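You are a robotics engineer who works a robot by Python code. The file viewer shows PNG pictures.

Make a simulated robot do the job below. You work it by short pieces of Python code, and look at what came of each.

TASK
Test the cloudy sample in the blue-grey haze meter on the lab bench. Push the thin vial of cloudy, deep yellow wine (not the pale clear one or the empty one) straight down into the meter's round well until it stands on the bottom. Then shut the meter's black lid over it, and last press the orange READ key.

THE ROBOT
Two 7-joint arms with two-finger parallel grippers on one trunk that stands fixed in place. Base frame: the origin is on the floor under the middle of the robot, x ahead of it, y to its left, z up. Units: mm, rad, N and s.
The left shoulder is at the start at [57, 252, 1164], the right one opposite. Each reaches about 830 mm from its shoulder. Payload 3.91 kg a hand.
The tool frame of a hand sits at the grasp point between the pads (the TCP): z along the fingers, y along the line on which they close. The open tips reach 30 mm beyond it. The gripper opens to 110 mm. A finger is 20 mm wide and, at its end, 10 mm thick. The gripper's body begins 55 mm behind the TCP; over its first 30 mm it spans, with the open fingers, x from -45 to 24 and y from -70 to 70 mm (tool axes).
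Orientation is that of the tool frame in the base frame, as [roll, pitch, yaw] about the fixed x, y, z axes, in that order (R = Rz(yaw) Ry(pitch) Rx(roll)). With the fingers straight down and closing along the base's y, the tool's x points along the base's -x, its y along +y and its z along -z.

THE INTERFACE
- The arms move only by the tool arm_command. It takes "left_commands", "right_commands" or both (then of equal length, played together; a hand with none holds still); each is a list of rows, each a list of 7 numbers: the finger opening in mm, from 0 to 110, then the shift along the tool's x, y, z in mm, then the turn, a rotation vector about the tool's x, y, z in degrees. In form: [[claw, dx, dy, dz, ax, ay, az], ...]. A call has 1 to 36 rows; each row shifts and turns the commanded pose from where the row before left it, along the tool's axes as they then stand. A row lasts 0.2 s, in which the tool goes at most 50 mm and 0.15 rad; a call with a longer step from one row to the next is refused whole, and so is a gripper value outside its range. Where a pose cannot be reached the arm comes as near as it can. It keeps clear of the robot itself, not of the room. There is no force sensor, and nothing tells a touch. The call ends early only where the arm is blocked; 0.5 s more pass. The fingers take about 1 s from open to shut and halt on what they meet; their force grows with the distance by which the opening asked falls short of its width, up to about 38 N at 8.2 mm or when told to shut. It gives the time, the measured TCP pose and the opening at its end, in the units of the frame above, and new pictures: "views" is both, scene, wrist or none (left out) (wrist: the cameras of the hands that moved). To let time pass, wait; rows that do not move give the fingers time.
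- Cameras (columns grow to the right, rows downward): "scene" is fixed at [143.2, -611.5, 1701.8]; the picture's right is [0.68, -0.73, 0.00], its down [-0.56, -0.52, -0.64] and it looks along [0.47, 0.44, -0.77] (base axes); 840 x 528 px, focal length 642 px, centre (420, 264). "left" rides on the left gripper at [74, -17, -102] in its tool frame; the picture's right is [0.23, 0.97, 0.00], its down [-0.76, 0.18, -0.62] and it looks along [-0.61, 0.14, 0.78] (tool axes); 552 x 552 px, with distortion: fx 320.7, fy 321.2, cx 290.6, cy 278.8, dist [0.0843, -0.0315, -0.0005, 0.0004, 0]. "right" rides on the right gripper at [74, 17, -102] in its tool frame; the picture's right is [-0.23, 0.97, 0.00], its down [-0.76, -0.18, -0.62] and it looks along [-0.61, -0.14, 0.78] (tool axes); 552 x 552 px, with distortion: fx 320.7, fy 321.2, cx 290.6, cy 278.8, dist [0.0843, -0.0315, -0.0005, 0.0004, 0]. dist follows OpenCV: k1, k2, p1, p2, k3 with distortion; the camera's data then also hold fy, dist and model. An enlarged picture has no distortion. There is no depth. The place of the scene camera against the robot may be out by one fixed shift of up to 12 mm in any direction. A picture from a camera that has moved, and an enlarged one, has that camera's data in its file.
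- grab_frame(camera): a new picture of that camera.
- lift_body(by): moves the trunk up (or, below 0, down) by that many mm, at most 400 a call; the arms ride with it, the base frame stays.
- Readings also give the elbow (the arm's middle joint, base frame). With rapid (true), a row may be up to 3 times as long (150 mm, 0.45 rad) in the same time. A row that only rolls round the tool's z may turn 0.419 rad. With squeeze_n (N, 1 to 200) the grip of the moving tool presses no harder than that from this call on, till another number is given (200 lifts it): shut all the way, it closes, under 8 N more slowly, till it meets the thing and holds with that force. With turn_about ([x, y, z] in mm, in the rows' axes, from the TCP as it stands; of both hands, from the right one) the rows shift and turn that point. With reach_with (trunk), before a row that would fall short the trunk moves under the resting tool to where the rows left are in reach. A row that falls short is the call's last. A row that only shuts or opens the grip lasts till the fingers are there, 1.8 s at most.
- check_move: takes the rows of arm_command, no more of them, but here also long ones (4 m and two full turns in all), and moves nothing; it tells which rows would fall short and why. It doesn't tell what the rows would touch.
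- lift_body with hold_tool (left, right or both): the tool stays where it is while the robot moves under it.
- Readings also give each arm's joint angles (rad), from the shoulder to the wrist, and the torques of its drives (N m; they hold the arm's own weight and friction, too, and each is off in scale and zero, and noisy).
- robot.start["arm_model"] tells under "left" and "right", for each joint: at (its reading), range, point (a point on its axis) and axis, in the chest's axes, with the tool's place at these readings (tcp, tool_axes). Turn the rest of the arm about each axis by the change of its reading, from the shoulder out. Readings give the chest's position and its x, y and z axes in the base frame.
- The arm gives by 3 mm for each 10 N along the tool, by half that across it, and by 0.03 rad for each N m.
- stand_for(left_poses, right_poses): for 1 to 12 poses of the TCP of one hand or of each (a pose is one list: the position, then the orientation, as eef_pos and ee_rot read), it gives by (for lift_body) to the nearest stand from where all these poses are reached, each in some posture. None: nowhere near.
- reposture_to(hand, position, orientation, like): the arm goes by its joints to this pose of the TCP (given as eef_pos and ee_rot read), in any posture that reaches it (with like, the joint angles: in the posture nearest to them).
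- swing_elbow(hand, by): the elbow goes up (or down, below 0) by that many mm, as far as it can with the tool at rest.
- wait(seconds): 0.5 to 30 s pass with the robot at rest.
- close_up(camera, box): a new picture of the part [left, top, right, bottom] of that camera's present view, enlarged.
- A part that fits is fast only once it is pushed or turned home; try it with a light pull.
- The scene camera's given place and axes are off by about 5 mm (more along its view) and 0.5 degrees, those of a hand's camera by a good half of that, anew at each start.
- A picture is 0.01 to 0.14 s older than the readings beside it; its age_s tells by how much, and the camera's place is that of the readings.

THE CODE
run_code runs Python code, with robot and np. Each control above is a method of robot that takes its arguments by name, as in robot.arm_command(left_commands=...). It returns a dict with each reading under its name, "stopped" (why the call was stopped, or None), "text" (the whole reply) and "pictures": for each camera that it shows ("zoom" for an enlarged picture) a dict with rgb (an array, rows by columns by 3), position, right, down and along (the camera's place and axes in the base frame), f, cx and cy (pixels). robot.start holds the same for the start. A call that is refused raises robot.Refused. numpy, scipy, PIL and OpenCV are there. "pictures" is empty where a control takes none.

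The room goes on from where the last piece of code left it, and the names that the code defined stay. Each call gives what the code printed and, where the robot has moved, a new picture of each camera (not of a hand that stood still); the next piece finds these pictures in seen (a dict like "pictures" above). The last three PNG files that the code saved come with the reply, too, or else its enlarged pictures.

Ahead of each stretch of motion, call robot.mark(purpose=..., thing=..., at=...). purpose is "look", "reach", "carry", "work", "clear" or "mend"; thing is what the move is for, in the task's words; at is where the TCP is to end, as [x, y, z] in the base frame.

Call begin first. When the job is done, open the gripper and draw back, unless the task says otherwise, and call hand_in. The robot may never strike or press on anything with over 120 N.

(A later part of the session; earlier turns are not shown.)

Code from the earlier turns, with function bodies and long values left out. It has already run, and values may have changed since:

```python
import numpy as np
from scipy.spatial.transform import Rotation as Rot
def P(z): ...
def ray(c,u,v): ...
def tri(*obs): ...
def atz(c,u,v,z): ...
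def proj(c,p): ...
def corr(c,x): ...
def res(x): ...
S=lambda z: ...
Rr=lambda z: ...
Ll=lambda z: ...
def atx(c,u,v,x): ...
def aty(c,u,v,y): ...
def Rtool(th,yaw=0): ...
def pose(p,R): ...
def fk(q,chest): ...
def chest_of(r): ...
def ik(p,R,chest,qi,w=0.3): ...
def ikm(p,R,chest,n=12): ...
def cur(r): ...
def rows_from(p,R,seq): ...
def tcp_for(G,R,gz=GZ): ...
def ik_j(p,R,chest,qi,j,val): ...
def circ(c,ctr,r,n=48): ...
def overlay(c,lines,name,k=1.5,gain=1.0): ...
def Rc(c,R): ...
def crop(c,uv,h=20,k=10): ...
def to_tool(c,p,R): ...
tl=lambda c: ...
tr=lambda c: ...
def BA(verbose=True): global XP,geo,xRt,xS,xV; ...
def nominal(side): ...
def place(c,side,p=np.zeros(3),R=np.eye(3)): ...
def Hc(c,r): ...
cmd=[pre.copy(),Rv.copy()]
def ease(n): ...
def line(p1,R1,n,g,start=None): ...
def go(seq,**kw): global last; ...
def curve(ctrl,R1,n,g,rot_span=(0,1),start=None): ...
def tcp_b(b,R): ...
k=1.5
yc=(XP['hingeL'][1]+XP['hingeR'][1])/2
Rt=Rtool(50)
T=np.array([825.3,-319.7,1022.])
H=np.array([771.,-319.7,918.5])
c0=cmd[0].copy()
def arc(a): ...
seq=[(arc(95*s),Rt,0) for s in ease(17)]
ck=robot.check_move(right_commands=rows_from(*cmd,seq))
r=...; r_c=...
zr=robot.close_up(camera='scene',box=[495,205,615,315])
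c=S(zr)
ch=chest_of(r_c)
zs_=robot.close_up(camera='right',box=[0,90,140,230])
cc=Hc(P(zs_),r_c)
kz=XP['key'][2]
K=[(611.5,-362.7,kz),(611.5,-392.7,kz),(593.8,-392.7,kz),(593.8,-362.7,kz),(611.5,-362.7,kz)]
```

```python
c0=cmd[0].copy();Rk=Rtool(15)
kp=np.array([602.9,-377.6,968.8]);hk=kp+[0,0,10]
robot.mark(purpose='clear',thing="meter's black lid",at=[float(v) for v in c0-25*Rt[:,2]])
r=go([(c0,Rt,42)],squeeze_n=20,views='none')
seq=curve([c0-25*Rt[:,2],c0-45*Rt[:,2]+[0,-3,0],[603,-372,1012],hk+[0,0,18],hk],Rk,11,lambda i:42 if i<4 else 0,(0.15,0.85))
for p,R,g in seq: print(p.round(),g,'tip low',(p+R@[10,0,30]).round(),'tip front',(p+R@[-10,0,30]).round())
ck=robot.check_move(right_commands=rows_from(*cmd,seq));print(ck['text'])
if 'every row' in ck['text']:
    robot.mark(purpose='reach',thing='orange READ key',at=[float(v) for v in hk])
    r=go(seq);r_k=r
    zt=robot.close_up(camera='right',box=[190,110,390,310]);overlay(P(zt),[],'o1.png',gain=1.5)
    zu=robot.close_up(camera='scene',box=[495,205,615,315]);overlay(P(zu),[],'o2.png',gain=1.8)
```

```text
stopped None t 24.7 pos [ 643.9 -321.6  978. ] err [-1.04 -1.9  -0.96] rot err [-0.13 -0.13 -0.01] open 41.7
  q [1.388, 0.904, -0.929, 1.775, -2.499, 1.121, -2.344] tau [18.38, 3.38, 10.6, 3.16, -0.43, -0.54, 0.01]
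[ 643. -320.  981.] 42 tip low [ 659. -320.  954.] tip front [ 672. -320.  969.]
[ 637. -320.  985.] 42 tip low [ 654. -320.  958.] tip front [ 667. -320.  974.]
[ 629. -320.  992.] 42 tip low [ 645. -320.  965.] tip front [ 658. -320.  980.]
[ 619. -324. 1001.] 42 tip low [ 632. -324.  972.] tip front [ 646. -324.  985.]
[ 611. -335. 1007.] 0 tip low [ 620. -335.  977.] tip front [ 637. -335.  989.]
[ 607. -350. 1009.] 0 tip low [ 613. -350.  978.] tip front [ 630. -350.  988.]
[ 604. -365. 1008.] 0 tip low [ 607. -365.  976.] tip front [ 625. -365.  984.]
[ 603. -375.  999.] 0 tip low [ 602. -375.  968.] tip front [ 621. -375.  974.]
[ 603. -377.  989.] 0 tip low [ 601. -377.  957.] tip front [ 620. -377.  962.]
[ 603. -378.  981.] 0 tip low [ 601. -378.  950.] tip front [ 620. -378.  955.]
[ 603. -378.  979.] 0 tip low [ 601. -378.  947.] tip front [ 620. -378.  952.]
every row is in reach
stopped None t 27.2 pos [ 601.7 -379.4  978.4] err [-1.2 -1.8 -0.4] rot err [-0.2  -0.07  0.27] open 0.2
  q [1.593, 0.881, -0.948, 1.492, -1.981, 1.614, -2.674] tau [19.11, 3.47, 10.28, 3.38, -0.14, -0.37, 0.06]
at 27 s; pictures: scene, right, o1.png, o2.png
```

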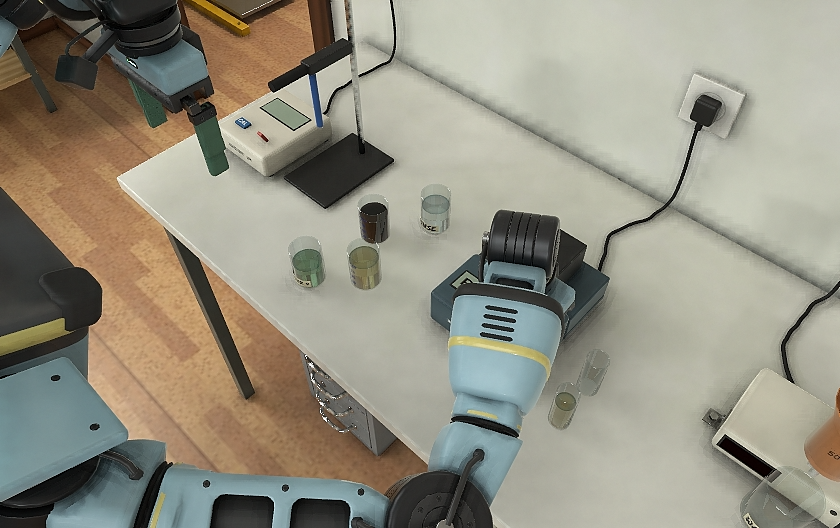

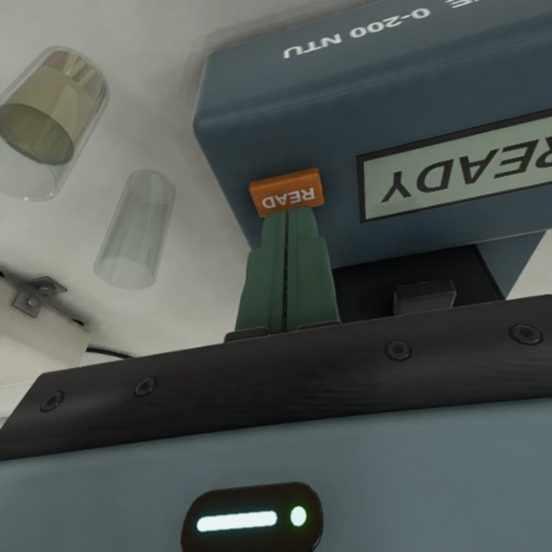

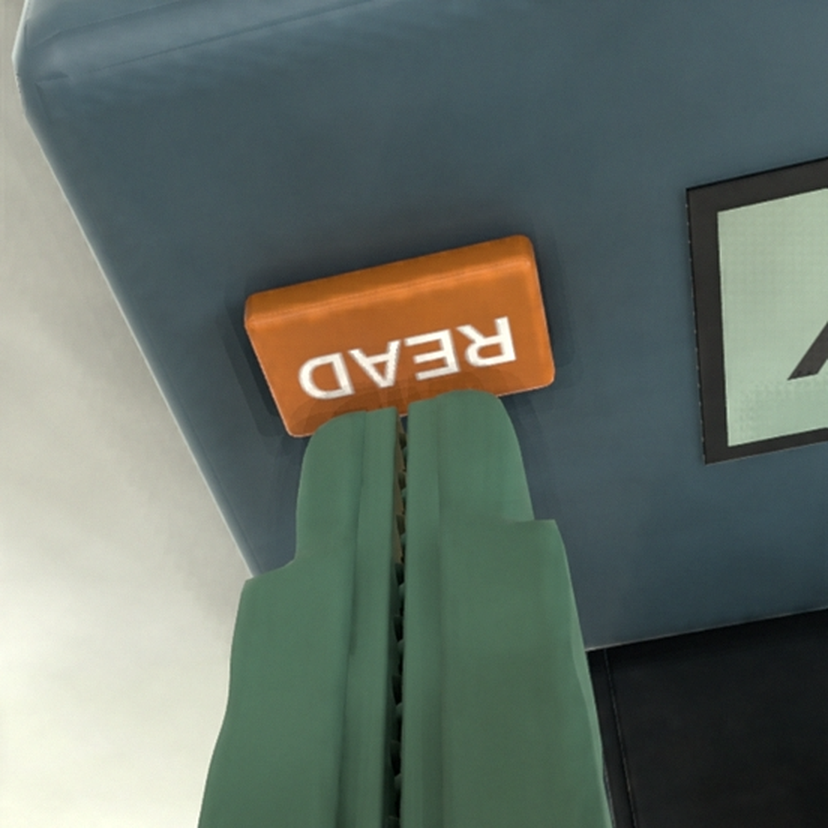

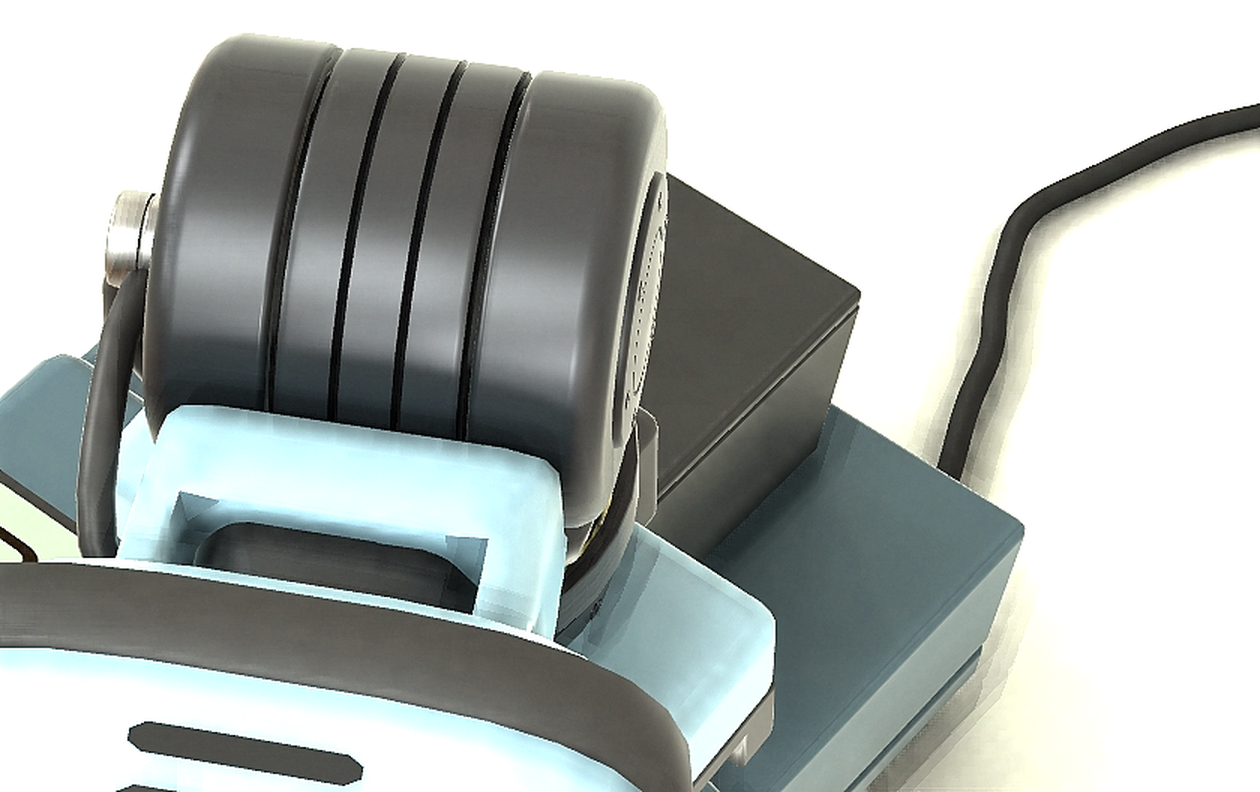

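```python
end=cmd[0]+[1.0,1.6,-14.3]
robot.mark(purpose='work',thing='orange READ key',at=[float(v) for v in end])
r=go(line(end,Rk,5,0));r_p=r
zv=robot.close_up(camera='right',box=[190,110,390,310]);overlay(P(zv),[],'o1.png',gain=1.5)
```

```text
stopped None t 28.5 pos [ 603.3 -377.1  968.3] err [-0.6 -1.1  3.8] rot err [-0.2  -0.18  0.09] open 0.2
  q [1.578, 0.878, -0.955, 1.487, -1.991, 1.59, -2.67] tau [15.85, 1.19, 7.33, 3.01, 1.0, -0.28, 0.02]
at 29 s; pictures: scene, right, o1.png
```

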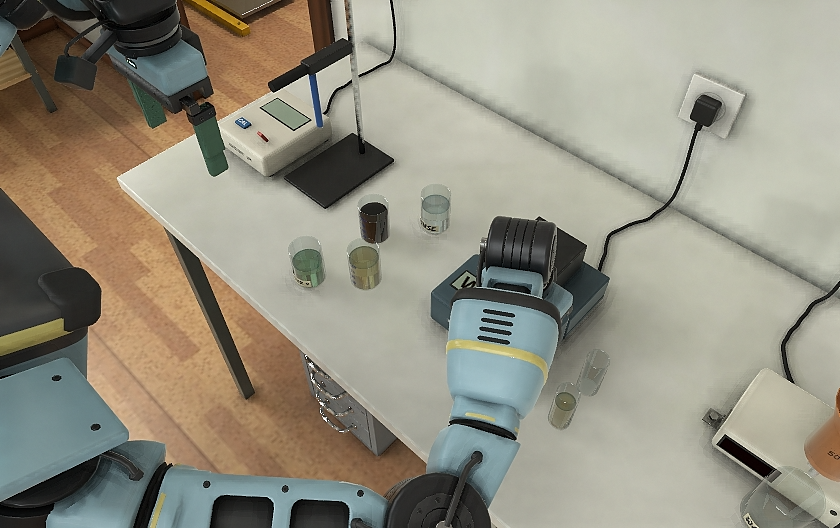

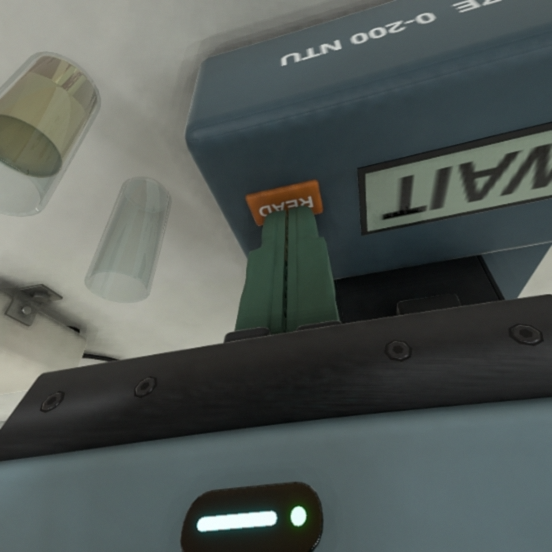

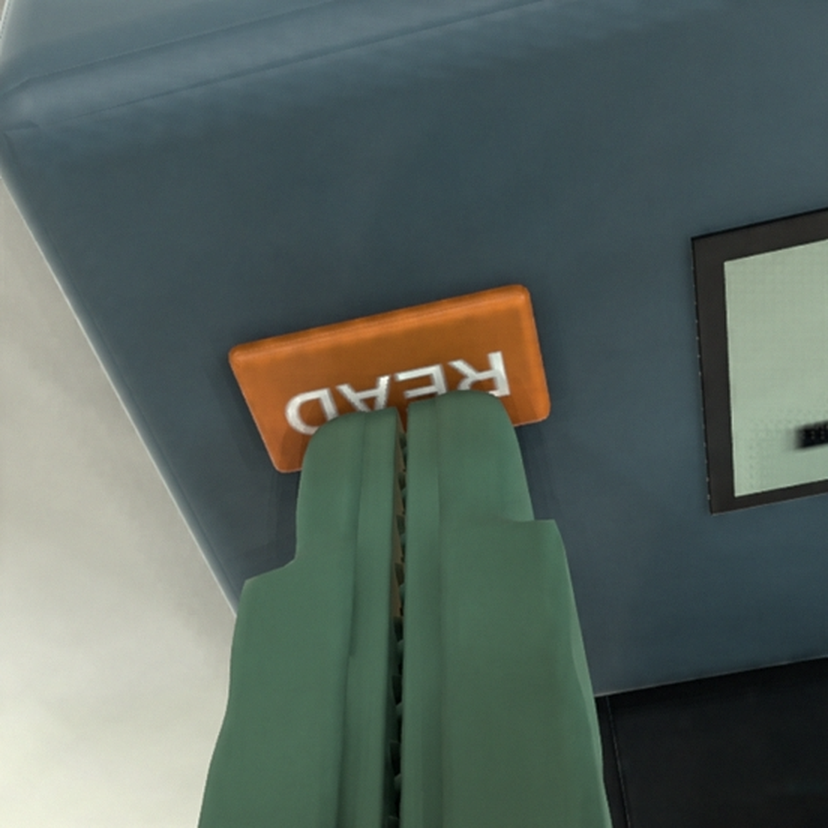

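```python
c0=cmd[0].copy();end=np.array([490,-390,1090.])
seq=curve([c0+[0,0,45],c0+[-20,0,95],end],Rtool(20),9,lambda i:0 if i<3 else 110,(0.3,1))
ck=robot.check_move(right_commands=rows_from(*cmd,seq));print(ck['text'])
robot.mark(purpose='clear',thing='orange READ key',at=[float(v) for v in end])
r=go(seq)
zw=robot.close_up(camera='scene',box=[420,190,640,440])
```

```text
every row is in reach
stopped None t 30.7 pos [ 489.8 -388.6 1089.2] err [-0.2  1.4 -0.8] rot err [-0.19  0.06  0.02] open 109.8
  q [1.621, 1.171, -0.763, 1.962, -1.77, 1.782, -2.482] tau [14.83, 3.19, 9.61, 0.35, -0.03, -0.28, -0.02]
at 31 s; pictures: scene, right, 123_zoom.png
```

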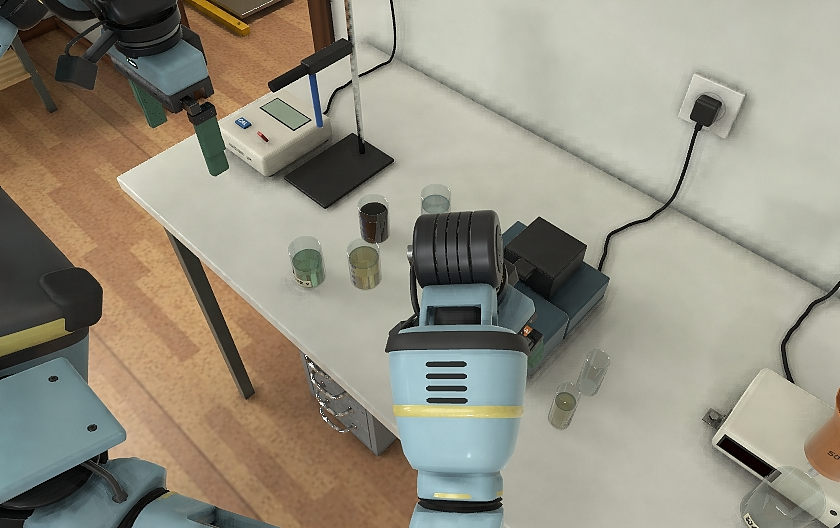

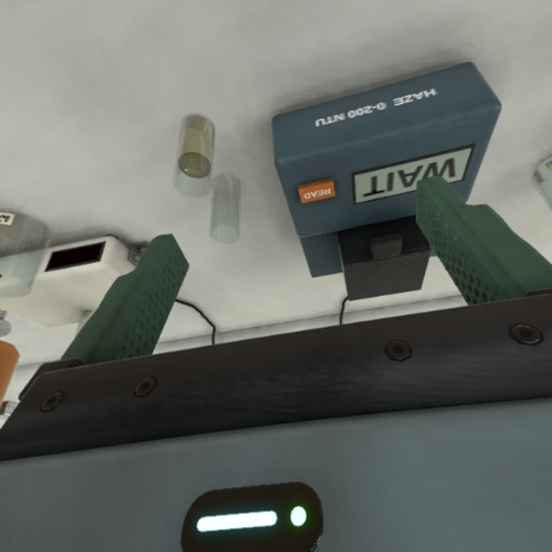

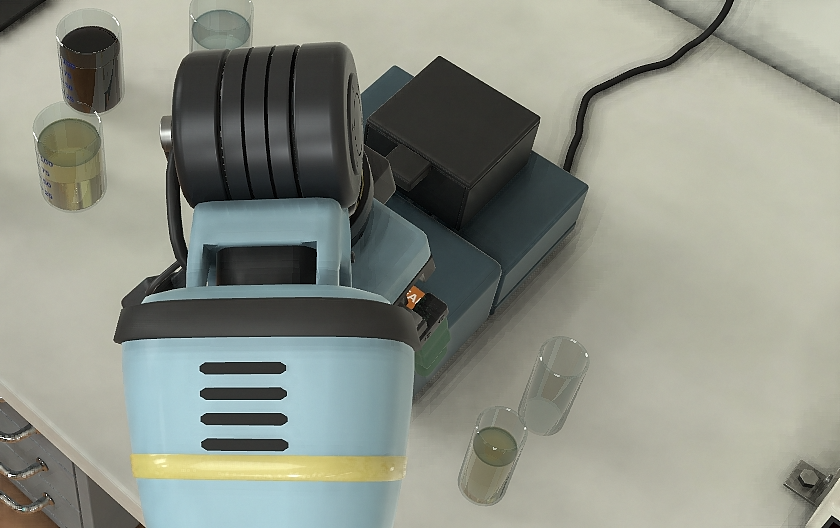

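```python
r=robot.wait(seconds=2)
zx=robot.close_up(camera='right',box=[260,55,520,315])
```

```text
at 33 s; pictures: scene, 126_zoom.png
```

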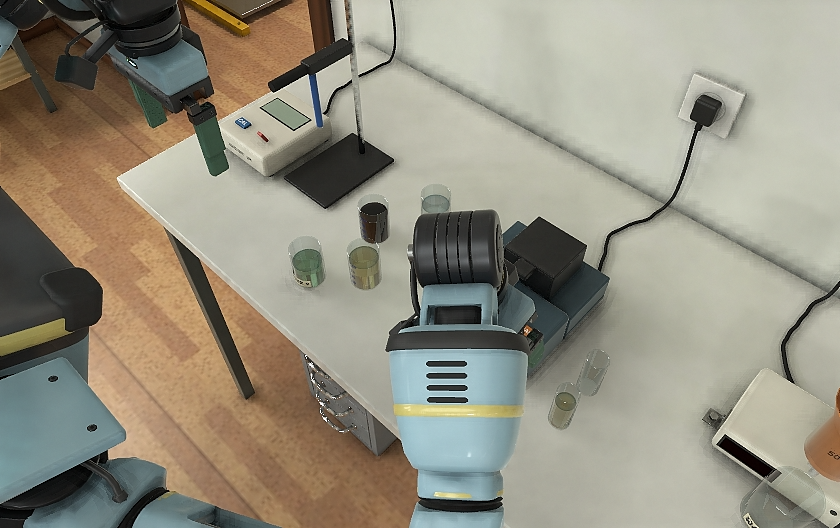

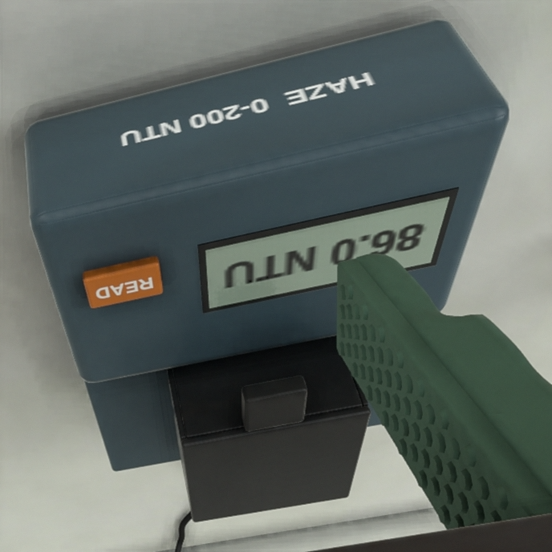

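Request:
hand_in()

```text
Handed in.
```

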